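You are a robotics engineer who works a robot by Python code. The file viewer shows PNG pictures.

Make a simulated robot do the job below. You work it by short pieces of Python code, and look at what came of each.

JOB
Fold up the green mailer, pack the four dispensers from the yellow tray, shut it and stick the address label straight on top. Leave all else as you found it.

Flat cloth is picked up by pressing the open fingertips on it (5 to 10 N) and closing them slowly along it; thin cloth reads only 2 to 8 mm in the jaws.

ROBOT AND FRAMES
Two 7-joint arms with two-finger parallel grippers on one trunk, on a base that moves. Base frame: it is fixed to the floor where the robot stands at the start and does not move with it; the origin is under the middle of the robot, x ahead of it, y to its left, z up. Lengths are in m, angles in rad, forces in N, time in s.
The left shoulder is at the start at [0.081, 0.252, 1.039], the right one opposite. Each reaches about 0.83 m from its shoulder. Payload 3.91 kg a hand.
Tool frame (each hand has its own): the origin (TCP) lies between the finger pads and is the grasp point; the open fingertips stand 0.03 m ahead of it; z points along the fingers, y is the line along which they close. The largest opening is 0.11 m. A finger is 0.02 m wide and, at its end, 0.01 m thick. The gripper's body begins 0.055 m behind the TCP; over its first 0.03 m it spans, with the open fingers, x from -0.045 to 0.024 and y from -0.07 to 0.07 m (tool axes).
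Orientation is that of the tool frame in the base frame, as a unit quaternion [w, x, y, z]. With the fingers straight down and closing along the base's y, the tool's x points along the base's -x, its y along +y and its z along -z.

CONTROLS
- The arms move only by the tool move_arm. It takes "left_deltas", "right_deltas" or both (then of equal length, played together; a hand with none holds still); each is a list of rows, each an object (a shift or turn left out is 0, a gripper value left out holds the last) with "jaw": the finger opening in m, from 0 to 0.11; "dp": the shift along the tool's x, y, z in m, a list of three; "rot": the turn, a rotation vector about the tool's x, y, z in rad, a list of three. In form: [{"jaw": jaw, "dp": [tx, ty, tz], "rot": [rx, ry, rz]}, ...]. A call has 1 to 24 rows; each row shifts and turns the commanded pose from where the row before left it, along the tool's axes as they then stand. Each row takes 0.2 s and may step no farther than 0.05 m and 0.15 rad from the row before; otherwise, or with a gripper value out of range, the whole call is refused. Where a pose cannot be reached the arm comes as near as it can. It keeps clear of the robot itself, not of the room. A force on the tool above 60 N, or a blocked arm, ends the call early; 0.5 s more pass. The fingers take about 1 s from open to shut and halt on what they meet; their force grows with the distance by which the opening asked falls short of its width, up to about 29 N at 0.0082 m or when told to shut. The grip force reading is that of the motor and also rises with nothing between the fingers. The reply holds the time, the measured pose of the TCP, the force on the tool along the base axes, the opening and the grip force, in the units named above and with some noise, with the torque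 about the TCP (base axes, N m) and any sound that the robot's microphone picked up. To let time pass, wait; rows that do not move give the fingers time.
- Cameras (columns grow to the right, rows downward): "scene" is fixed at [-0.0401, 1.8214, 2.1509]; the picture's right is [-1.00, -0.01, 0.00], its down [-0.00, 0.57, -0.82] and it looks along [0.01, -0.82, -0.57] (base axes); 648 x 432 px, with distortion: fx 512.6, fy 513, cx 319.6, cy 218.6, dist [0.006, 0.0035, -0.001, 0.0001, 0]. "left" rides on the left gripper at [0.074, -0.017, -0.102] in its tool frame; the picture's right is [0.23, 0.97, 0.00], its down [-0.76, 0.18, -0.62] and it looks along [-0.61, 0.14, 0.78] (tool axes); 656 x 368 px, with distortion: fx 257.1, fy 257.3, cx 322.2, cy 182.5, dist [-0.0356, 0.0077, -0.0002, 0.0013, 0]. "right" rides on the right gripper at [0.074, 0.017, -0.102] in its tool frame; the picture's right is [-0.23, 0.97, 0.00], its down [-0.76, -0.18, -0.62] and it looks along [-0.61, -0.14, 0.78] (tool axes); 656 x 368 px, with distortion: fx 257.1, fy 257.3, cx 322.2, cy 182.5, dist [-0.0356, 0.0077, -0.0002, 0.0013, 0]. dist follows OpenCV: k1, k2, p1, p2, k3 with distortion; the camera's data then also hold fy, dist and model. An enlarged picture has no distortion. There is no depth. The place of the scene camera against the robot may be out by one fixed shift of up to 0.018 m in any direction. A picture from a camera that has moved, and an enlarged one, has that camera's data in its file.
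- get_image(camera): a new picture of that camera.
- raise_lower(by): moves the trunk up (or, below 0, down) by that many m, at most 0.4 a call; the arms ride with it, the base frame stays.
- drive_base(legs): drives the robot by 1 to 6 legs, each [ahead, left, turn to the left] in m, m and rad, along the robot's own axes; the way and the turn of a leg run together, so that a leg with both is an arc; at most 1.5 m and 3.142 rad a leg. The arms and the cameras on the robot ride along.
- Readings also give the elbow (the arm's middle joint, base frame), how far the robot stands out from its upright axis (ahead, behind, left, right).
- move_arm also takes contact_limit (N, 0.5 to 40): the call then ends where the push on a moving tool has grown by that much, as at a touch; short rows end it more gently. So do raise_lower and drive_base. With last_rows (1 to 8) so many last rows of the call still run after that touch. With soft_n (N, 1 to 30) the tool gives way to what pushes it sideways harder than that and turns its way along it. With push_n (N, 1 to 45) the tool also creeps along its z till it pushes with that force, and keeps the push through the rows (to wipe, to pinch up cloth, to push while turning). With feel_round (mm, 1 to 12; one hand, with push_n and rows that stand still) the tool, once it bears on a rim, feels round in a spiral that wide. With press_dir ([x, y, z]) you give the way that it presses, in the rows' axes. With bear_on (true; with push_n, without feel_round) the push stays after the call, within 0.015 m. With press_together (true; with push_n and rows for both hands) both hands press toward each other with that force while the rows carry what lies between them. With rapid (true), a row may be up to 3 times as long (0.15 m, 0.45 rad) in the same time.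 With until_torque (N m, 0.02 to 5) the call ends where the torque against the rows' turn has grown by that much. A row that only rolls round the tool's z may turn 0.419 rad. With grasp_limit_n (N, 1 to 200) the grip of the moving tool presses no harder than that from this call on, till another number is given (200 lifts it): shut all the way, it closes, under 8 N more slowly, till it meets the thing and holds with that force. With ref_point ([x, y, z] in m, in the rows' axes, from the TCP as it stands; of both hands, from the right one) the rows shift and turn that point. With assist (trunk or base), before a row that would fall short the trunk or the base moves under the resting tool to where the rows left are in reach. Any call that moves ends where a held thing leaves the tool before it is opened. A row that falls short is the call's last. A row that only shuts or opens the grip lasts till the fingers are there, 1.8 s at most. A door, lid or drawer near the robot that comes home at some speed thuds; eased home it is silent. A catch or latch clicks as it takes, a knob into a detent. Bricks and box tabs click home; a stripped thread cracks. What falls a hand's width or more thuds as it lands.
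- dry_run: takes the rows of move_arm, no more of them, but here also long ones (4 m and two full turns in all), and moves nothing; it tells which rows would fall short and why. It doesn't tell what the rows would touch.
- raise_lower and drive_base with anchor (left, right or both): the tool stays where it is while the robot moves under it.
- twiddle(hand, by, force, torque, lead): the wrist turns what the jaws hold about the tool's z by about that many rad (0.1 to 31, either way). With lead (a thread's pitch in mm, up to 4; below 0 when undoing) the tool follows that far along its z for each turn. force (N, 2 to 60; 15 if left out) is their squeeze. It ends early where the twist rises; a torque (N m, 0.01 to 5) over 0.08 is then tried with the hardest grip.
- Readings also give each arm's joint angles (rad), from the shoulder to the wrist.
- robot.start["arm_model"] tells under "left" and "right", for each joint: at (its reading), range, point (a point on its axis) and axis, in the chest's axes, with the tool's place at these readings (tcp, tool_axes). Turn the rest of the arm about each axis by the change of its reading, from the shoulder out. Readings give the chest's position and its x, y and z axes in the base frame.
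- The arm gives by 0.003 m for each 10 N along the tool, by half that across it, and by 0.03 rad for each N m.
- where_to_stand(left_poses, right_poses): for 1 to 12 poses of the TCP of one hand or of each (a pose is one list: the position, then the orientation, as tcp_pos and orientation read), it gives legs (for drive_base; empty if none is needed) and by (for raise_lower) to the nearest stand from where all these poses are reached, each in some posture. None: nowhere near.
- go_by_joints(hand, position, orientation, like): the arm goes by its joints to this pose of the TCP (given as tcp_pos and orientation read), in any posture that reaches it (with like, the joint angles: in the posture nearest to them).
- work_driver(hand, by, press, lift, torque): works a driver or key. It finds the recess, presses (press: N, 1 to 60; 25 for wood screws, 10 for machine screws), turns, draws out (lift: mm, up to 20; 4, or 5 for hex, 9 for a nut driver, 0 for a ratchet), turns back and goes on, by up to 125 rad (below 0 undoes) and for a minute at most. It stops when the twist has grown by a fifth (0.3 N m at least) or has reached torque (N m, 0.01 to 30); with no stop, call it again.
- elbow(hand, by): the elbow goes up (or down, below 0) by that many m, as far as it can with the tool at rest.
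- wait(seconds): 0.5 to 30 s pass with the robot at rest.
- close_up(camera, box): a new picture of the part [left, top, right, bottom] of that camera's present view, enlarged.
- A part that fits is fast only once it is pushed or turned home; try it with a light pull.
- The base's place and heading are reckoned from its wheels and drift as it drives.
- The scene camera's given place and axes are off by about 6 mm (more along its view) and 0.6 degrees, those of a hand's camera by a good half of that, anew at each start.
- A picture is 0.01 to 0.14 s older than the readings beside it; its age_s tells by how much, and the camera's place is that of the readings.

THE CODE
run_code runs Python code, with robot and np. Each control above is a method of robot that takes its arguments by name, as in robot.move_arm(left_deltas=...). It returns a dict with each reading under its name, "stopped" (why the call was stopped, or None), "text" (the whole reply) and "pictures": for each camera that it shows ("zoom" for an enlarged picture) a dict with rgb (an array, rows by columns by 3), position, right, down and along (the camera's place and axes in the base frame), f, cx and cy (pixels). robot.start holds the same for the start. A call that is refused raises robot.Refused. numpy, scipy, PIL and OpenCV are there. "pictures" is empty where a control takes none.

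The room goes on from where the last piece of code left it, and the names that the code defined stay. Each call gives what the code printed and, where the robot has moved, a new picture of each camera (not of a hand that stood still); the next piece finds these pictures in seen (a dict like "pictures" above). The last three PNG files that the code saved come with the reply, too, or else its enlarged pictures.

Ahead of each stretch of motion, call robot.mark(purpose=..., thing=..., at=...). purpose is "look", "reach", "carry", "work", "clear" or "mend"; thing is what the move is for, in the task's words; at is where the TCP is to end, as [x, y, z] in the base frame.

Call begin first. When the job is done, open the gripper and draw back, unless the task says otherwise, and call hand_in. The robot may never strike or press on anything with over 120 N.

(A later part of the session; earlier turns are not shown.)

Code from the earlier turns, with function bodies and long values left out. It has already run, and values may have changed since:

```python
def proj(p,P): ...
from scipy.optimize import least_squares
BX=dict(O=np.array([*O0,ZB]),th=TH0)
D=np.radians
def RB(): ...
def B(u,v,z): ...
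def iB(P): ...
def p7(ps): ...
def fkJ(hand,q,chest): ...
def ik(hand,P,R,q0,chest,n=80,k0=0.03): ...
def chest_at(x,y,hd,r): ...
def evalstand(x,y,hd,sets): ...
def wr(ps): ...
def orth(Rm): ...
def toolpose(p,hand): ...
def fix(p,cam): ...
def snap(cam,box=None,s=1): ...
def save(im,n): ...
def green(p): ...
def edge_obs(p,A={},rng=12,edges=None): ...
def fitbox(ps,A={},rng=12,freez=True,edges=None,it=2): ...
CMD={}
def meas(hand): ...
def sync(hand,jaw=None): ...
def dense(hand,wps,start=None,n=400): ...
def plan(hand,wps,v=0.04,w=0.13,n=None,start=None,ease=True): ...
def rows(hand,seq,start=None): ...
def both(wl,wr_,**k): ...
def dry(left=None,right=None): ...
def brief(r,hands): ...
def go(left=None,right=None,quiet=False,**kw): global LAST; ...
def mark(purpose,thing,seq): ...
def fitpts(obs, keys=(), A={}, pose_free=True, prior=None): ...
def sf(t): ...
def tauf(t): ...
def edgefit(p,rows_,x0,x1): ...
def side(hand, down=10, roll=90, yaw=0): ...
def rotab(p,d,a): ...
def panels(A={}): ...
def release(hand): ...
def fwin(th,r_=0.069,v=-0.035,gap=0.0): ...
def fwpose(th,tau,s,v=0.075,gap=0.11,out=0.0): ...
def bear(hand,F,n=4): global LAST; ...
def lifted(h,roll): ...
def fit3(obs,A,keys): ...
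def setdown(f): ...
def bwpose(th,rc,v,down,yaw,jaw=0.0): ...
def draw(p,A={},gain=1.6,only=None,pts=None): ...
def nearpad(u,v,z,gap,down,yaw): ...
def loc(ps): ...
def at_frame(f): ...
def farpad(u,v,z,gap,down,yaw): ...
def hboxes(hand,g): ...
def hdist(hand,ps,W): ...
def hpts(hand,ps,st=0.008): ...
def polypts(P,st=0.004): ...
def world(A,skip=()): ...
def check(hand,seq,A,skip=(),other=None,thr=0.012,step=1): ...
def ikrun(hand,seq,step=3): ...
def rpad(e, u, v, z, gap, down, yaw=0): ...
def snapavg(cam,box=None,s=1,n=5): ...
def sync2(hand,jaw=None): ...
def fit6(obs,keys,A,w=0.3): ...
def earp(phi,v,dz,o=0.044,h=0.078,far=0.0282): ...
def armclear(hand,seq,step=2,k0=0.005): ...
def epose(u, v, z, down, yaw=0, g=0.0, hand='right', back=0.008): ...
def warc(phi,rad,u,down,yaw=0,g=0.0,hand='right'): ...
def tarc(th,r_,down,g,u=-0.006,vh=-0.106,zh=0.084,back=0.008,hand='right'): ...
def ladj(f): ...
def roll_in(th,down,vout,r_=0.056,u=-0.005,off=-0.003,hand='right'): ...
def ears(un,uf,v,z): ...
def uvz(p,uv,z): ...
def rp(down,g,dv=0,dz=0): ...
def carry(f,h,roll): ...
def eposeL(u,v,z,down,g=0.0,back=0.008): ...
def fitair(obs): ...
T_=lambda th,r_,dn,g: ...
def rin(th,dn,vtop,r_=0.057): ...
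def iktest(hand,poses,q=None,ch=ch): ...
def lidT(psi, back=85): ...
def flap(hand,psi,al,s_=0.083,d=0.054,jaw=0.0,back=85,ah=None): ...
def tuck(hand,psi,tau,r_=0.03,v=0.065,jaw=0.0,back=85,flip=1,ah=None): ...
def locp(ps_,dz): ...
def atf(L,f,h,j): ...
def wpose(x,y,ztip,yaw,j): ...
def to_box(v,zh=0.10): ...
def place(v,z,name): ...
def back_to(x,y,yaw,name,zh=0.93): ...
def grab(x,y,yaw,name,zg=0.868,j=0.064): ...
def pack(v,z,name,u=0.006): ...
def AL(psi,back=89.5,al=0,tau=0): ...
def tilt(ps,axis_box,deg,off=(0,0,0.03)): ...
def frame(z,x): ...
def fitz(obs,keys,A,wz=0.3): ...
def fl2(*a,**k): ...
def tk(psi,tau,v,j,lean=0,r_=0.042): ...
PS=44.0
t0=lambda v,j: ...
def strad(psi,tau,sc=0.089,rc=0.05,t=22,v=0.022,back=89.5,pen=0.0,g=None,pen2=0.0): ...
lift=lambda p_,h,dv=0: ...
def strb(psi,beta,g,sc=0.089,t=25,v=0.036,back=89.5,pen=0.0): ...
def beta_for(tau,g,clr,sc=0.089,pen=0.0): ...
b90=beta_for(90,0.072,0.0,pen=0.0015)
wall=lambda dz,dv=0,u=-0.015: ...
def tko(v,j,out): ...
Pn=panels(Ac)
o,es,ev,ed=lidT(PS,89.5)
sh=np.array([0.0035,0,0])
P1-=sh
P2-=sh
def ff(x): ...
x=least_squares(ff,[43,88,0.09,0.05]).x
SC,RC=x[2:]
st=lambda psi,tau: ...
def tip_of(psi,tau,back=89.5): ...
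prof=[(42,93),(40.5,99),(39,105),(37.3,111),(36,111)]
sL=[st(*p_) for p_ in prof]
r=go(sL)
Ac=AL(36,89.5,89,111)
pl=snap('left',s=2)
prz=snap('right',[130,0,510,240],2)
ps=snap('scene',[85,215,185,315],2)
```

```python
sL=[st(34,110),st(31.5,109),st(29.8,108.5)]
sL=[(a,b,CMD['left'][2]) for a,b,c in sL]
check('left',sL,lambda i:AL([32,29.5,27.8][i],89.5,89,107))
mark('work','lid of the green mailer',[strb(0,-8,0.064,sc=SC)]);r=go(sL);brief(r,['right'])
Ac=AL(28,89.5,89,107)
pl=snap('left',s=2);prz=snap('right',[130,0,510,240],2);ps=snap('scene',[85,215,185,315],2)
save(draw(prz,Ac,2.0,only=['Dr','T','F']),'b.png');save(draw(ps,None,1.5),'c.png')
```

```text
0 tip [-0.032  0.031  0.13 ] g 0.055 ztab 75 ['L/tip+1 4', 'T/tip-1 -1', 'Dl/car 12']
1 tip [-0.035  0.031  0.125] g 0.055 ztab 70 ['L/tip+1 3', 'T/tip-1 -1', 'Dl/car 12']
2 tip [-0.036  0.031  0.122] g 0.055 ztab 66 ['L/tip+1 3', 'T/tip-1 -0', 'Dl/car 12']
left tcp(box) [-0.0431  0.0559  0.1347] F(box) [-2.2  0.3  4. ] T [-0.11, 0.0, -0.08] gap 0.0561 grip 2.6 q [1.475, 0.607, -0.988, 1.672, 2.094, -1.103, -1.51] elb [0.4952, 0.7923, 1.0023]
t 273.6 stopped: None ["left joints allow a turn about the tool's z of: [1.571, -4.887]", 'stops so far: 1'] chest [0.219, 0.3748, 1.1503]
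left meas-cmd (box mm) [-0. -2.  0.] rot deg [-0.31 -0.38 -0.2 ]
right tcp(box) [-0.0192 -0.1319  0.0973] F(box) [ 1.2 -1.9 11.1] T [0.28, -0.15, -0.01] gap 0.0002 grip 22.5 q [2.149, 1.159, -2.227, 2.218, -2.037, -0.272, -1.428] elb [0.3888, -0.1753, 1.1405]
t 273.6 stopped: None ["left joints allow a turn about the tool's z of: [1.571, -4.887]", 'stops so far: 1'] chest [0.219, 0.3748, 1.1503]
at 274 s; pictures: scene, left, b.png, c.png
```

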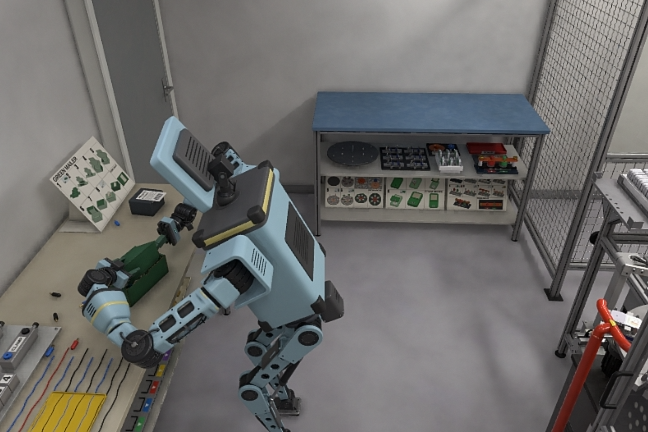

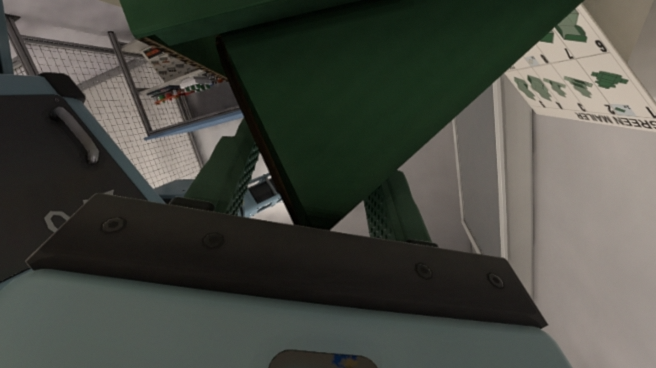

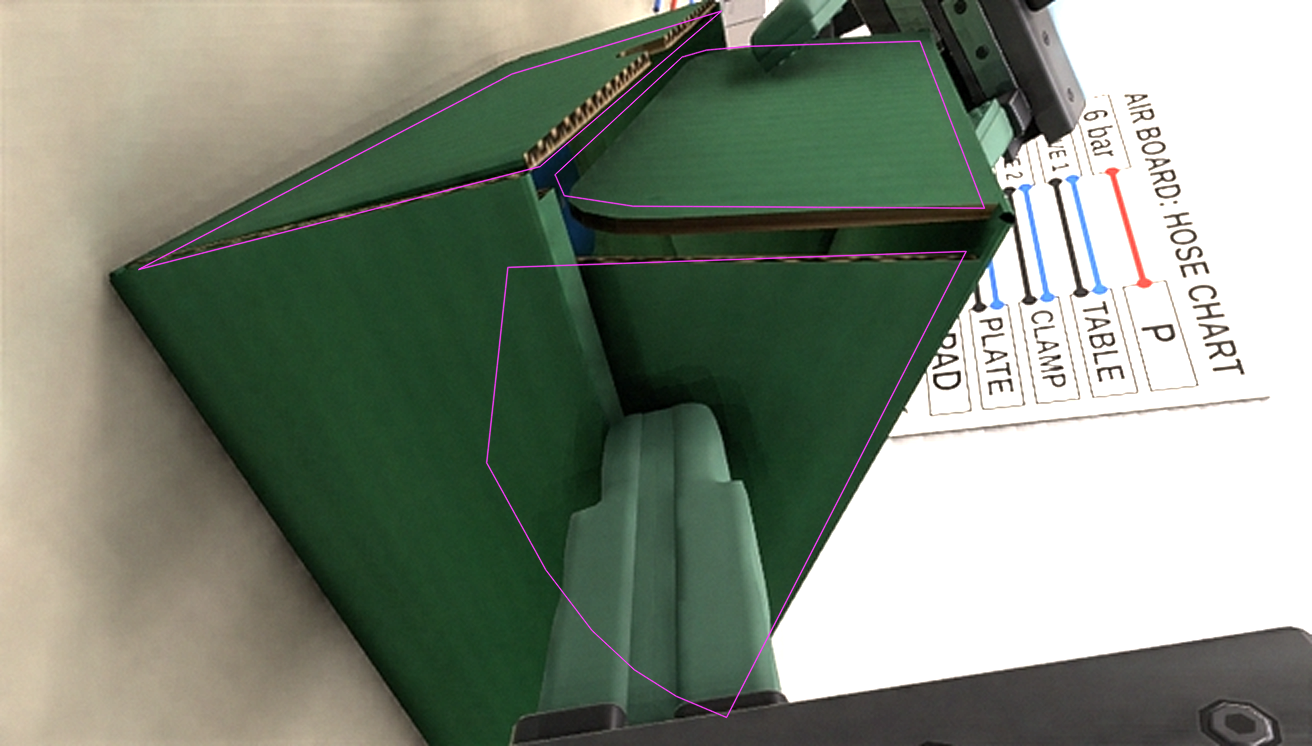

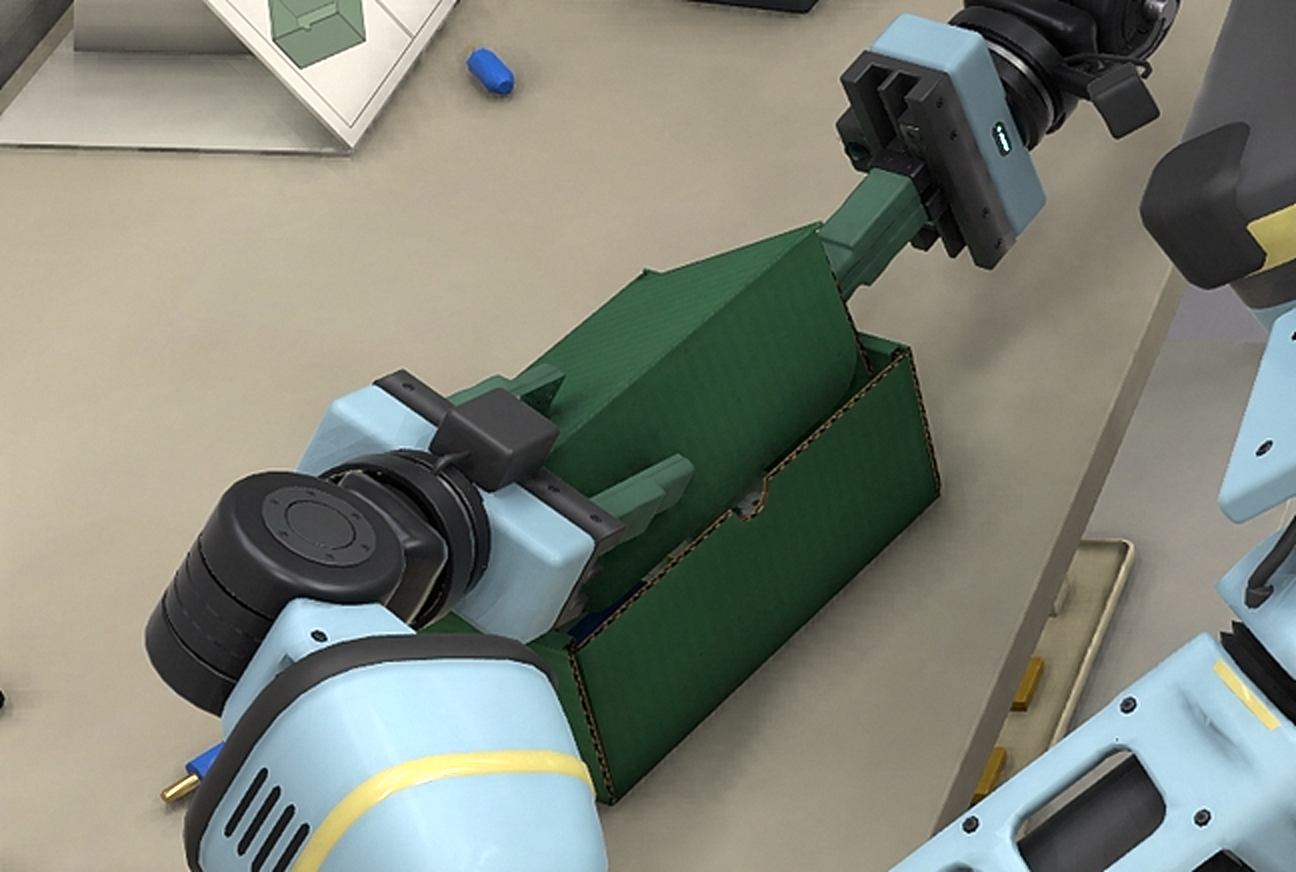

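```python
prof=[(27,57,0.0552,106),(25,53,0.059,104),(22.5,46,0.064,101),(20,38,0.064,100),(17,29,0.064,98),(14,20,0.064,96),(11,11,0.064,95),(8,3,0.064,93),(5,-3,0.064,92),(2.5,-8,0.064,90)]
sL=[strb(p_,b,g,sc=SC,pen=0.001,t=25+i*0.6) for i,(p_,b,g,t_) in enumerate(prof)]
print([round(float(np.linalg.norm(x['rot'])),3) for x in rows('left',sL)])
check('left',sL,lambda i:AL(prof[i][0],89.5,89,prof[i][3]));armclear('left',sL,step=3);d_=dry(sL)
```

```text
[0.084, 0.036, 0.079, 0.097, 0.105, 0.105, 0.105, 0.088, 0.053, 0.045]
0 tip [-0.037  0.031  0.116] g 0.055 ztab 59 ['L/tip+1 1', 'T/tip-1 -2', 'Dl/car 10']
1 tip [-0.04   0.031  0.114] g 0.059 ztab 58 ['F/tip-1 7', 'L/tip+1 1', 'T/tip-1 0', 'Dl/car 11']
2 tip [-0.045  0.031  0.111] g 0.064 ztab 59 ['F/tip-1 7', 'L/tip+1 1', 'T/tip-1 6']
3 tip [-0.047  0.031  0.111] g 0.064 ztab 62 ['F/tip-1 11', 'L/tip+1 1', 'T/tip-1 10']
4 tip [-0.048  0.031  0.109] g 0.064 ztab 65 ['L/tip+1 1']
5 tip [-0.049  0.031  0.108] g 0.064 ztab 69 ['L/tip+1 1']
6 tip [-0.05   0.031  0.107] g 0.064 ztab 73 ['L/tip+1 1']
7 tip [-0.05   0.031  0.105] g 0.064 ztab 72 ['L/tip+1 1']
8 tip [-0.05   0.031  0.102] g 0.064 ztab 71 ['L/tip+1 0']
9 tip [-0.049  0.031  0.099] g 0.064 ztab 70 ['L/tip+1 -0']
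0 [ 1.43  0.61 -0.96  1.69  2.06 -1.08 -1.58] err 0.000 marg 0.80 elb [0.49 0.8  0.99] wr [0.7  0.58 1.06] forearm: table 83 label 664
3 [ 1.47  0.6  -0.98  1.67  2.05 -1.17 -1.38] err 0.000 marg 0.81 elb [0.49 0.79 1.  ] wr [0.71 0.58 1.07] forearm: table 91 label 660
6 [ 1.54  0.54 -1.03  1.56  2.1  -1.32 -1.14] err 0.000 marg 0.69 elb [0.51 0.77 1.01] wr [0.73 0.56 1.08] forearm: table 101 label 646
9 [ 1.57  0.49 -1.05  1.46  2.12 -1.43 -1.02] err 0.000 marg 0.58 elb [0.52 0.76 1.02] wr [0.75 0.55 1.07] forearm: table 100 label 633
DRY every row is in reach
at 274 s; pictures: scene
```

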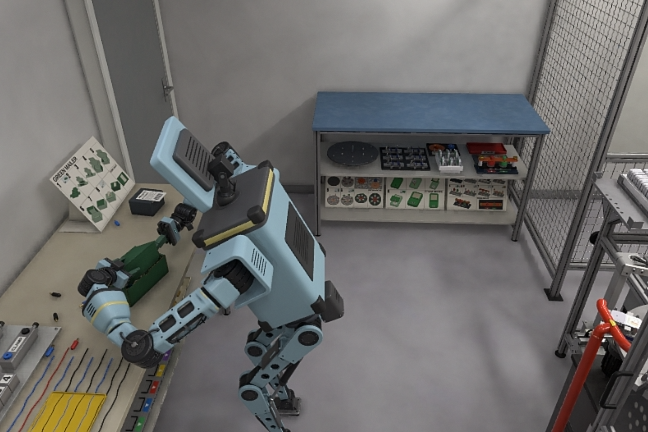

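```python
r=go(sL);brief(r,['right'])
Ac=AL(2.5,89.5,89,90)
pl=snap('left',s=2);prz=snap('right',[130,0,510,240],2);ps=snap('scene',[85,215,185,315],2)
save(draw(pl,None,2.0),'a.png');save(draw(prz,None,2.0),'b.png');save(draw(ps,None,1.5),'c.png')
```

```text
left tcp(box) [-0.047   0.054   0.1165] F(box) [ 0.1 -0.6  3.1] T [-0.11, -0.07, -0.06] gap 0.0638 grip 0.1 q [1.634, 0.518, -1.159, 1.477, 2.194, -1.356, -1.052] elb [0.5253, 0.7626, 1.0328]
t 276.0 stopped: None ["left joints allow a turn about the tool's z of: [2.094, -4.363]", 'stops so far: 1'] chest [0.2192, 0.3747, 1.1507]
left meas-cmd (box mm) [ 0.9 -2.1  2. ] rot deg [-0.19 -0.7  -0.01]
right tcp(box) [-0.0192 -0.1317  0.0973] F(box) [ 1.6  0.1 10.9] T [0.26, -0.15, -0.04] gap 0.0002 grip 22.7 q [2.147, 1.157, -2.227, 2.218, -2.037, -0.272, -1.428] elb [0.3914, -0.1745, 1.1411]
t 276.0 stopped: None ["left joints allow a turn about the tool's z of: [2.094, -4.363]", 'stops so far: 1'] chest [0.2192, 0.3747, 1.1507]
at 276 s; pictures: scene, left, a.png, b.png, c.png
```

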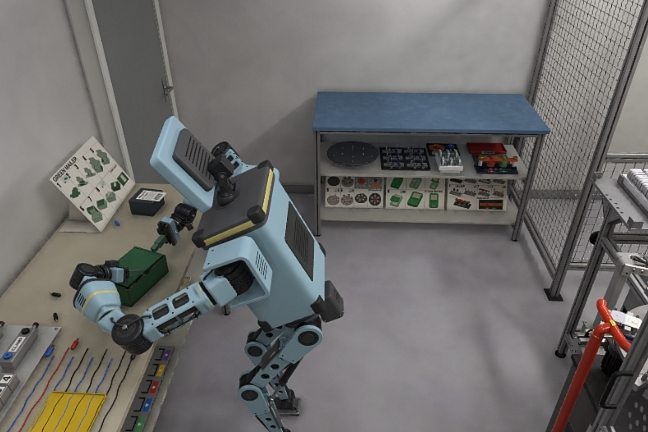

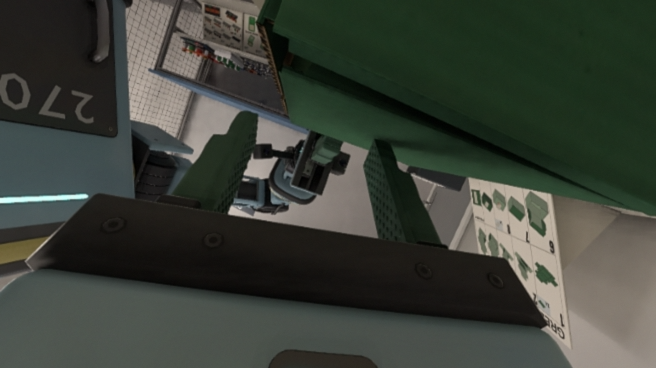

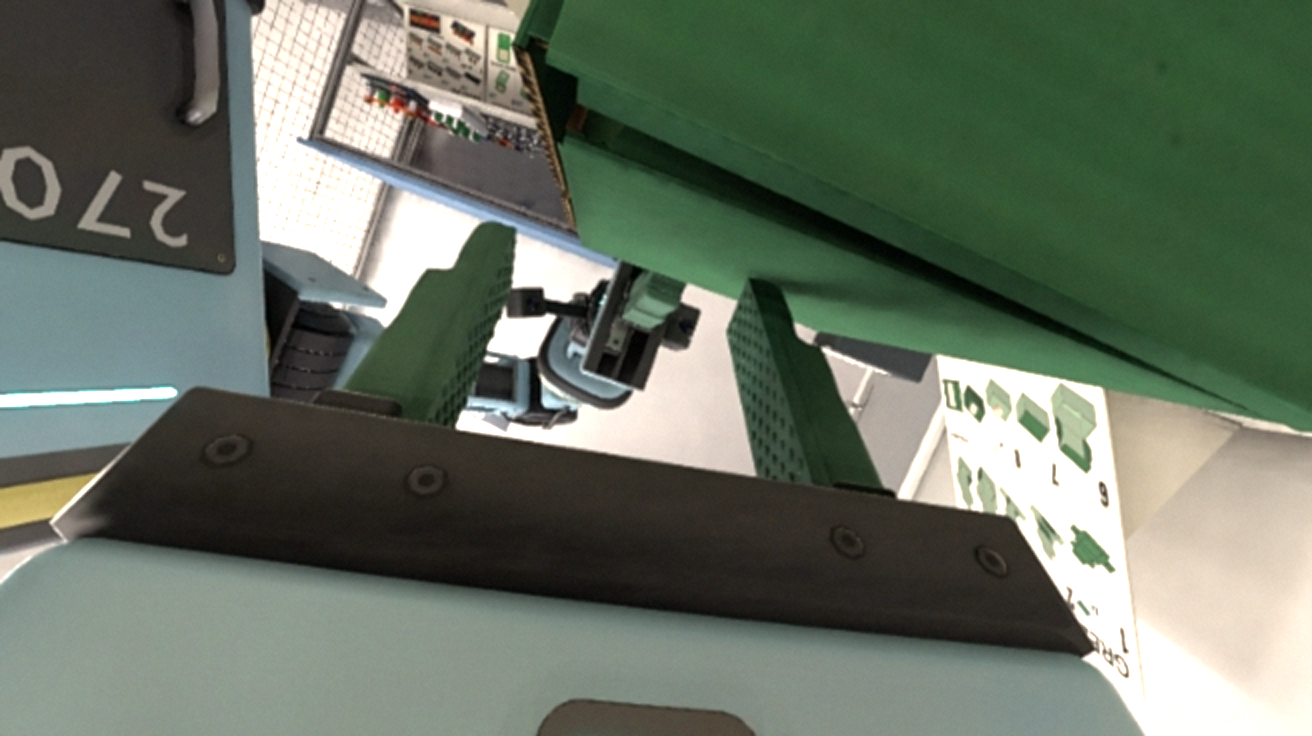

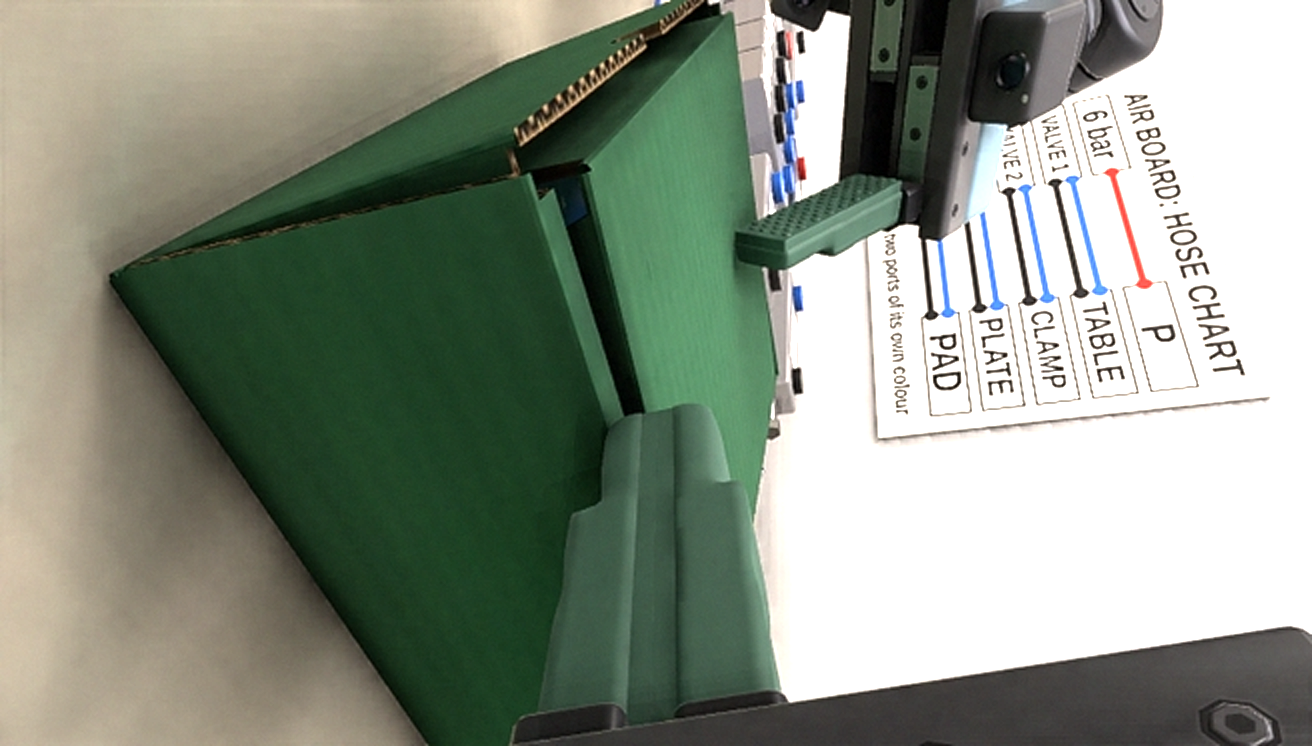

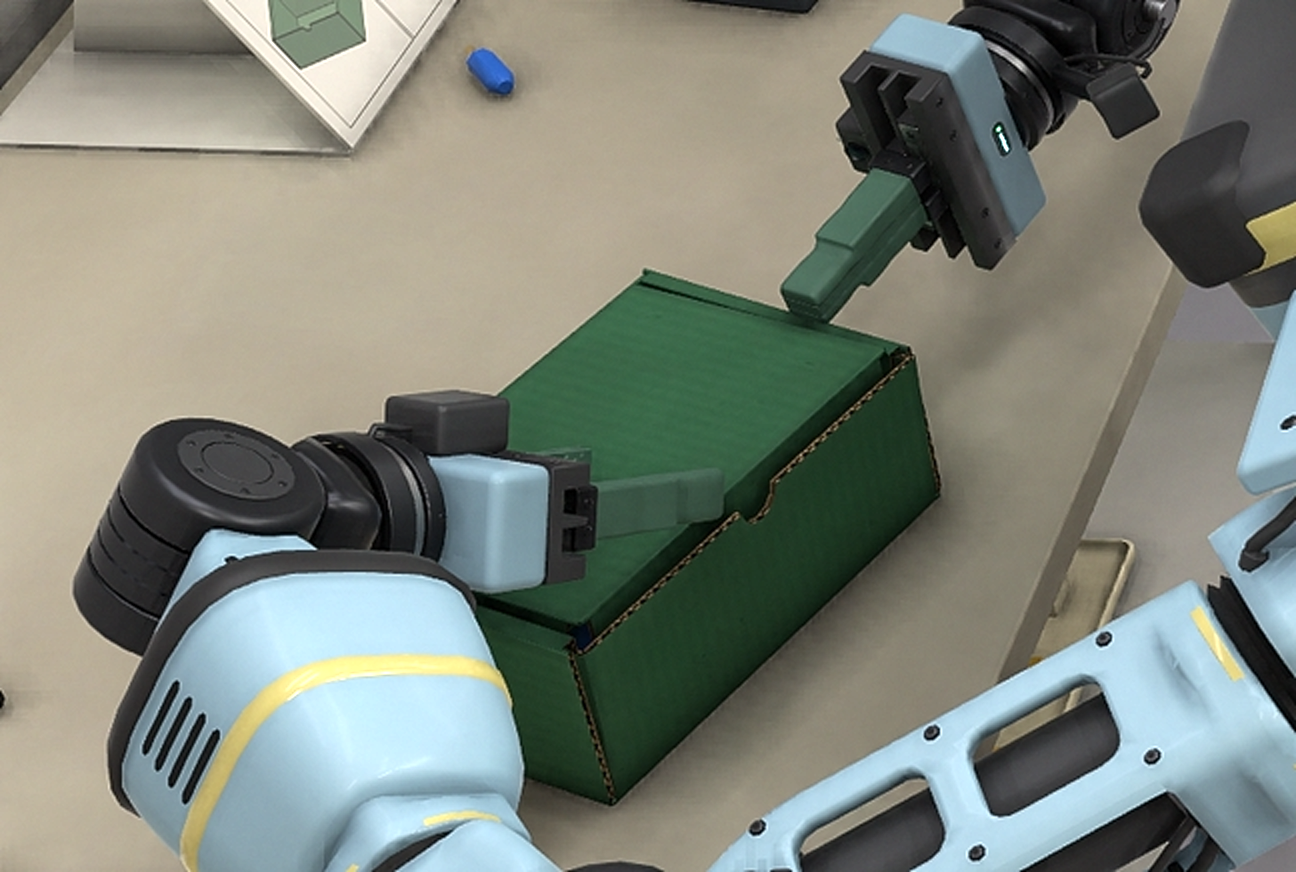

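```python
R_=CMD['left'][1];d=R_.T@np.array([0,0,-1.])
r=robot.move_arm(left_deltas=[{'dp':[0,0,0]}]*3,push_n=10,press_dir=[float(x) for x in d]);LAST=r;brief(r,['left','right'])
pl=snap('left',s=2);prz=snap('right',[130,0,510,240],2);ps=snap('scene',[85,215,185,315],2)
save(draw(pl,None,2.0),'a.png');save(draw(prz,None,2.0),'b.png');save(draw(ps,None,1.5),'c.png')
```

```text
left tcp(box) [-0.0478  0.0533  0.1102] F(box) [-0.4  0.5  2.7] T [-0.1, -0.09, -0.07] gap 0.0638 grip 0.0 q [1.623, 0.518, -1.161, 1.473, 2.19, -1.354, -1.061] elb [0.5269, 0.7661, 1.0313]
right tcp(box) [-0.0192 -0.1316  0.0972] F(box) [ 1.7 -1.4 11. ] T [0.31, -0.12, 0.02] gap 0.0002 grip 22.8 q [2.147, 1.157, -2.227, 2.217, -2.037, -0.272, -1.428] elb [0.3891, -0.1759, 1.1403]
t 277.0 stopped: None ["left joints allow a turn about the tool's z of: [2.094, -4.363]", 'stops so far: 1'] chest [0.2191, 0.3747, 1.1507]
at 277 s; pictures: scene, left, a.png, b.png, c.png
```

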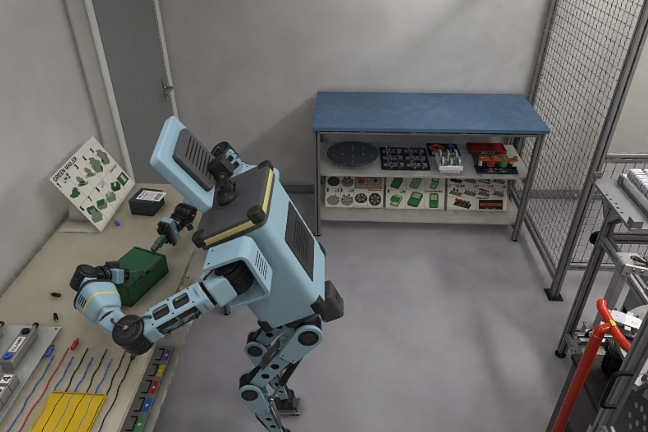

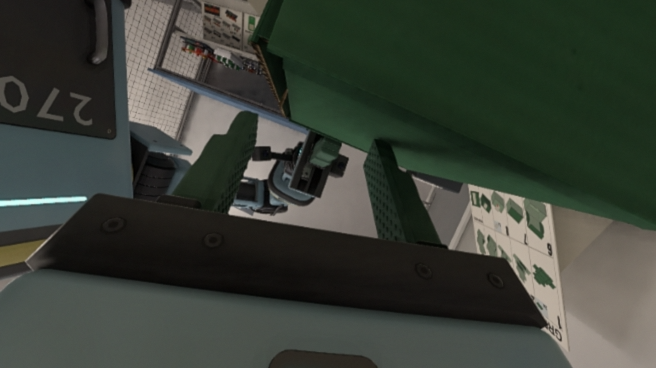

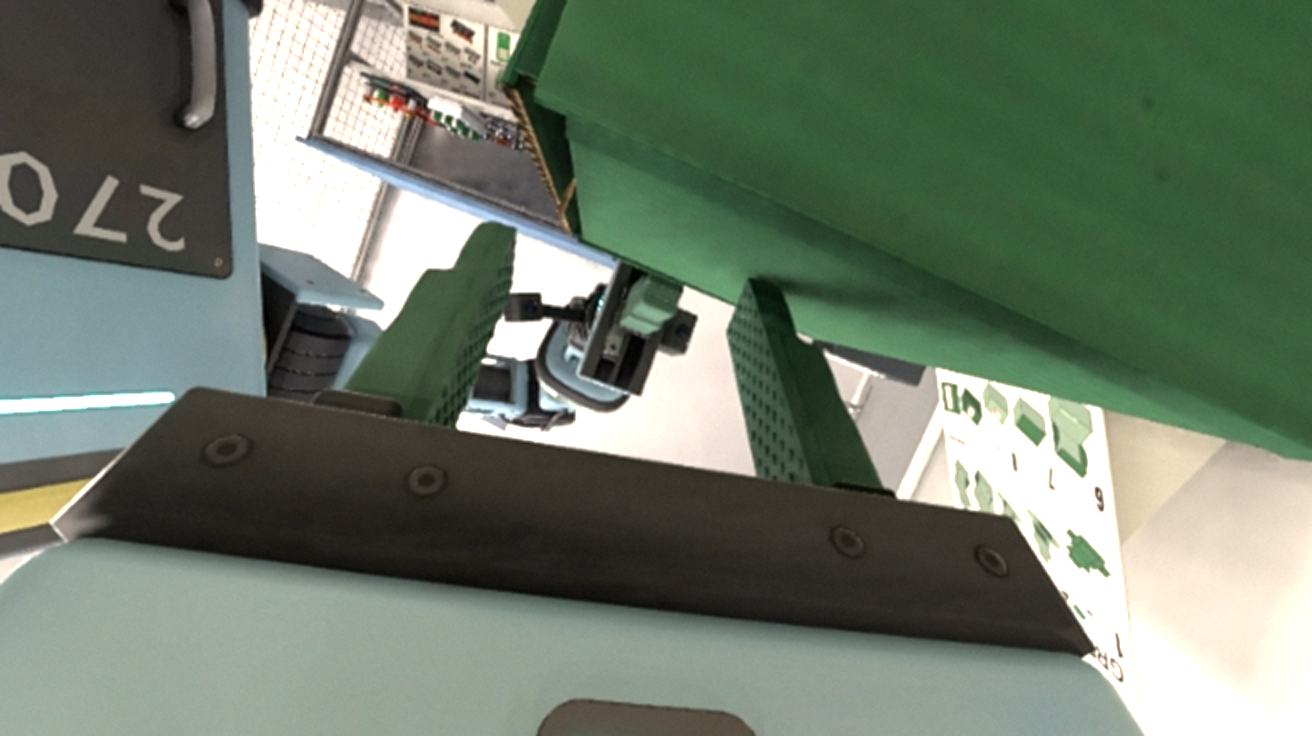

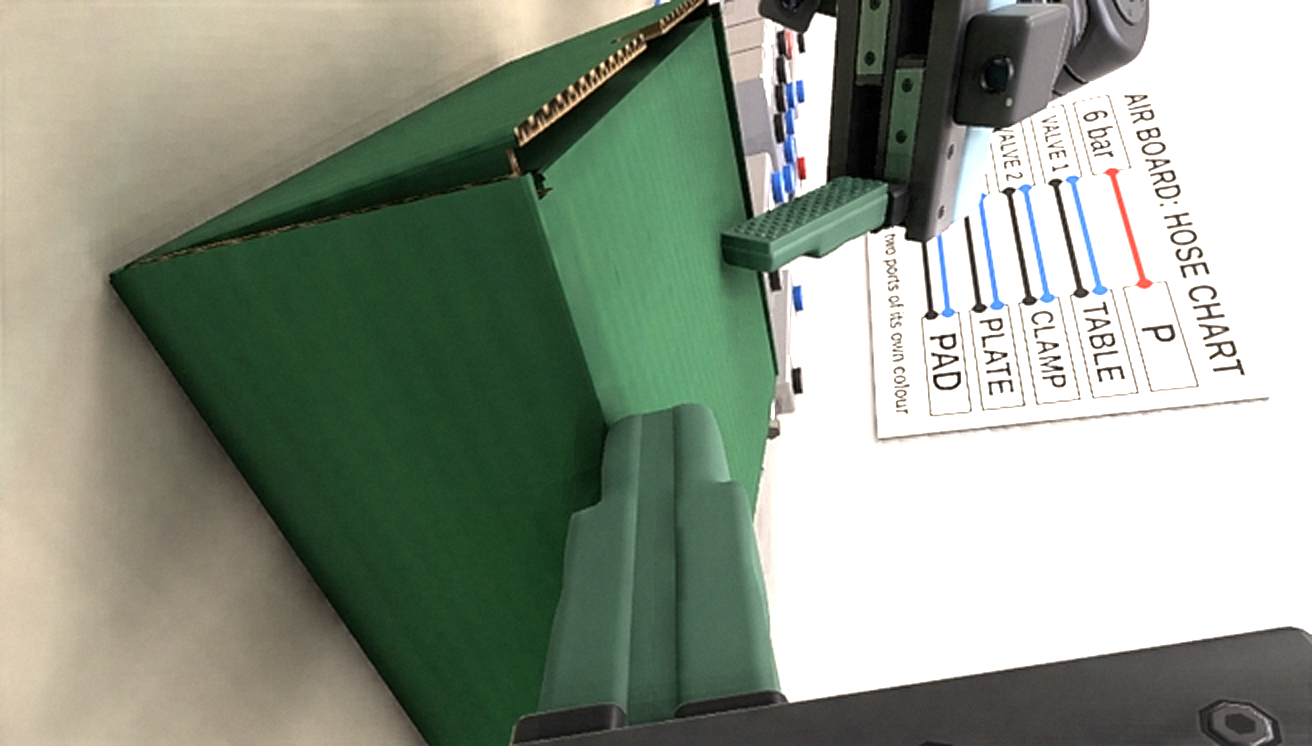

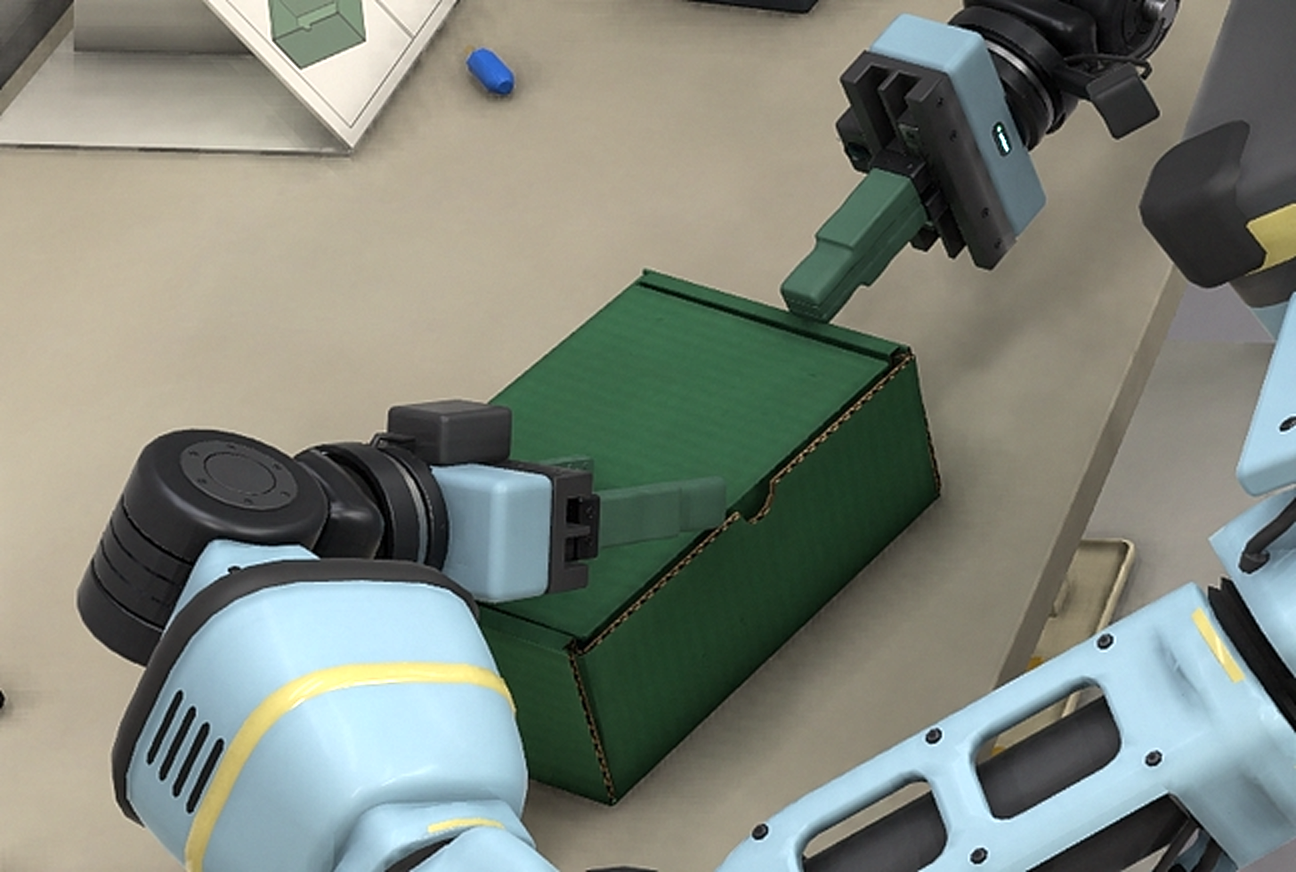

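```python
c=CMD['left'];CMD['left']=(c[0]+[0,0,-0.0063],c[1],c[2])
prof=[(-2.6,-3,0.068),(-3.4,4,0.068),(-3.6,9,0.068),(-3.6,9.5,0.061),(-3.6,10,0.0545)]
sL=[strb(p_,b,g,sc=SC,pen=0.001,t=30.4) for p_,b,g in prof]
print([ (np.round(x['dp'],4),round(float(np.linalg.norm(x['rot'])),3)) for x in rows('left',sL)])
check('left',sL,dict(AL(-1.5,89.5,89,90),F=85.5));d_=dry(sL)
mark('work','lid and front wall of the green mailer',sL);r=go(sL);brief(r,['right'])
pl=snap('left',s=2);prz=snap('right',[130,0,510,240],2);ps=snap('scene',[85,215,185,315],2)
save(draw(pl,None,2.0),'a.png');save(draw(prz,None,2.0),'b.png');save(draw(ps,None,1.5),'c.png')
```

```text
[(array([ 0.007 , -0.0051,  0.0041]), 0.176), (array([ 0.0053, -0.0027,  0.0031]), 0.136), (array([ 0.003 , -0.0019,  0.0018]), 0.091), (array([0.0002, 0.0033, 0.0001]), 0.009), (array([0.0002, 0.0031, 0.0001]), 0.009)]
0 tip [-0.053  0.031  0.085] g 0.068 ztab 56 ['F/tip-1 10', 'L/tip+1 -1']
1 tip [-0.054  0.031  0.079] g 0.068 ztab 46 ['F/tip-1 11', 'L/tip+1 -2']
2 tip [-0.054  0.031  0.076] g 0.068 ztab 39 ['F/tip-1 10', 'L/tip+1 -2']
3 tip [-0.051  0.031  0.076] g 0.061 ztab 39 ['F/tip-1 3', 'L/tip+1 -2']
4 tip [-0.047  0.031  0.077] g 0.054 ztab 40 ['F/tip-1 -2', 'L/tip+1 -2', 'T/tip-1 6']
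DRY every row is in reach
Traceback (most recent call last):
  File "code174", line 6, in <module>
    mark('work','lid and front wall of the green mailer',sL);r=go(sL);brief(r,['right'])
                                                               ~~^^^^
  File "code17", line 53, in go
    r=robot.move_arm(**{h+'_deltas':x for h,x in rr.items()},**kw);LAST=r
Refused: row 1 steps farther than a row can; nothing moved
at 277 s; pictures: scene
```

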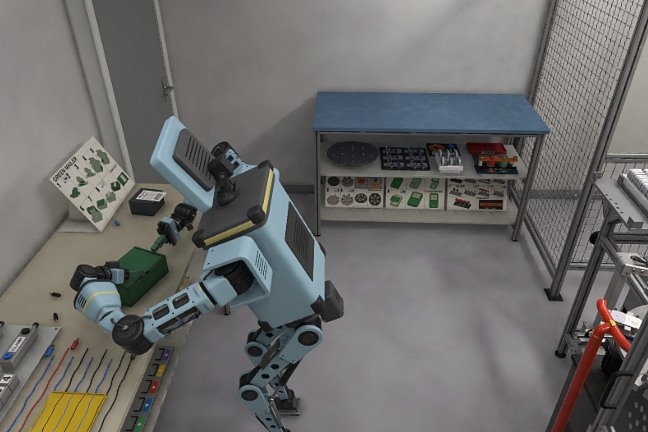

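```python
prof=[(-2.4,-6.4,0.064),(-3.2,-0.7,0.064),(-3.6,5.5,0.064),(-3.6,6,0.0595),(-3.6,6.5,0.0545)]
sL=[strb(p_,b,g,sc=SC,pen=0.001,t=30.4) for p_,b,g in prof]
check('left',sL,dict(AL(-1.5,89.5,89,90),F=85.5))
mark('work','lid and front wall of the green mailer',sL);r=go(sL);brief(r,['right'])
pl=snap('left',s=2);prz=snap('right',[130,0,510,240],2);ps=snap('scene',[85,215,185,315],2)
save(draw(pl,None,2.0),'a.png');save(draw(prz,None,2.0),'b.png');save(draw(ps,None,1.5),'c.png')
```

```text
0 tip [-0.051  0.031  0.088] g 0.064 ztab 58 ['F/tip-1 6', 'L/tip+1 -1']
1 tip [-0.051  0.031  0.083] g 0.064 ztab 52 ['F/tip-1 7', 'L/tip+1 -2']
2 tip [-0.052  0.031  0.078] g 0.064 ztab 44 ['F/tip-1 7', 'L/tip+1 -2']
3 tip [-0.05   0.031  0.078] g 0.059 ztab 43 ['F/tip-1 2', 'L/tip+1 -2', 'T/tip-1 12']
4 tip [-0.047  0.031  0.079] g 0.054 ztab 43 ['F/tip-1 -2', 'L/tip+1 -2', 'T/tip-1 7']
left tcp(box) [-0.0518  0.0547  0.0976] F(box) [-5.2  0.9  5.5] T [-0.1, 0.0, -0.13] gap 0.0559 grip 2.7 q [1.511, 0.595, -1.086, 1.632, 2.058, -1.178, -1.302] elb [0.5, 0.7874, 1.011]
t 278.4 stopped: None ["left joints allow a turn about the tool's z of: [1.745, -4.712]", 'stops so far: 1'] chest [0.2186, 0.3751, 1.1507]
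left meas-cmd (box mm) [-0.1 -1.   4.9] rot deg [-0.59 -0.57 -0.22]
right tcp(box) [-0.0192 -0.1316  0.0973] F(box) [ 1.6 -0.8 11.2] T [0.25, -0.15, -0.06] gap 0.0002 grip 22.4 q [2.147, 1.157, -2.227, 2.217, -2.037, -0.272, -1.428] elb [0.3891, -0.1759, 1.1403]
t 278.4 stopped: None ["left joints allow a turn about the tool's z of: [1.745, -4.712]", 'stops so far: 1'] chest [0.2186, 0.3751, 1.1507]
at 278 s; pictures: scene, left, a.png, b.png, c.png
```

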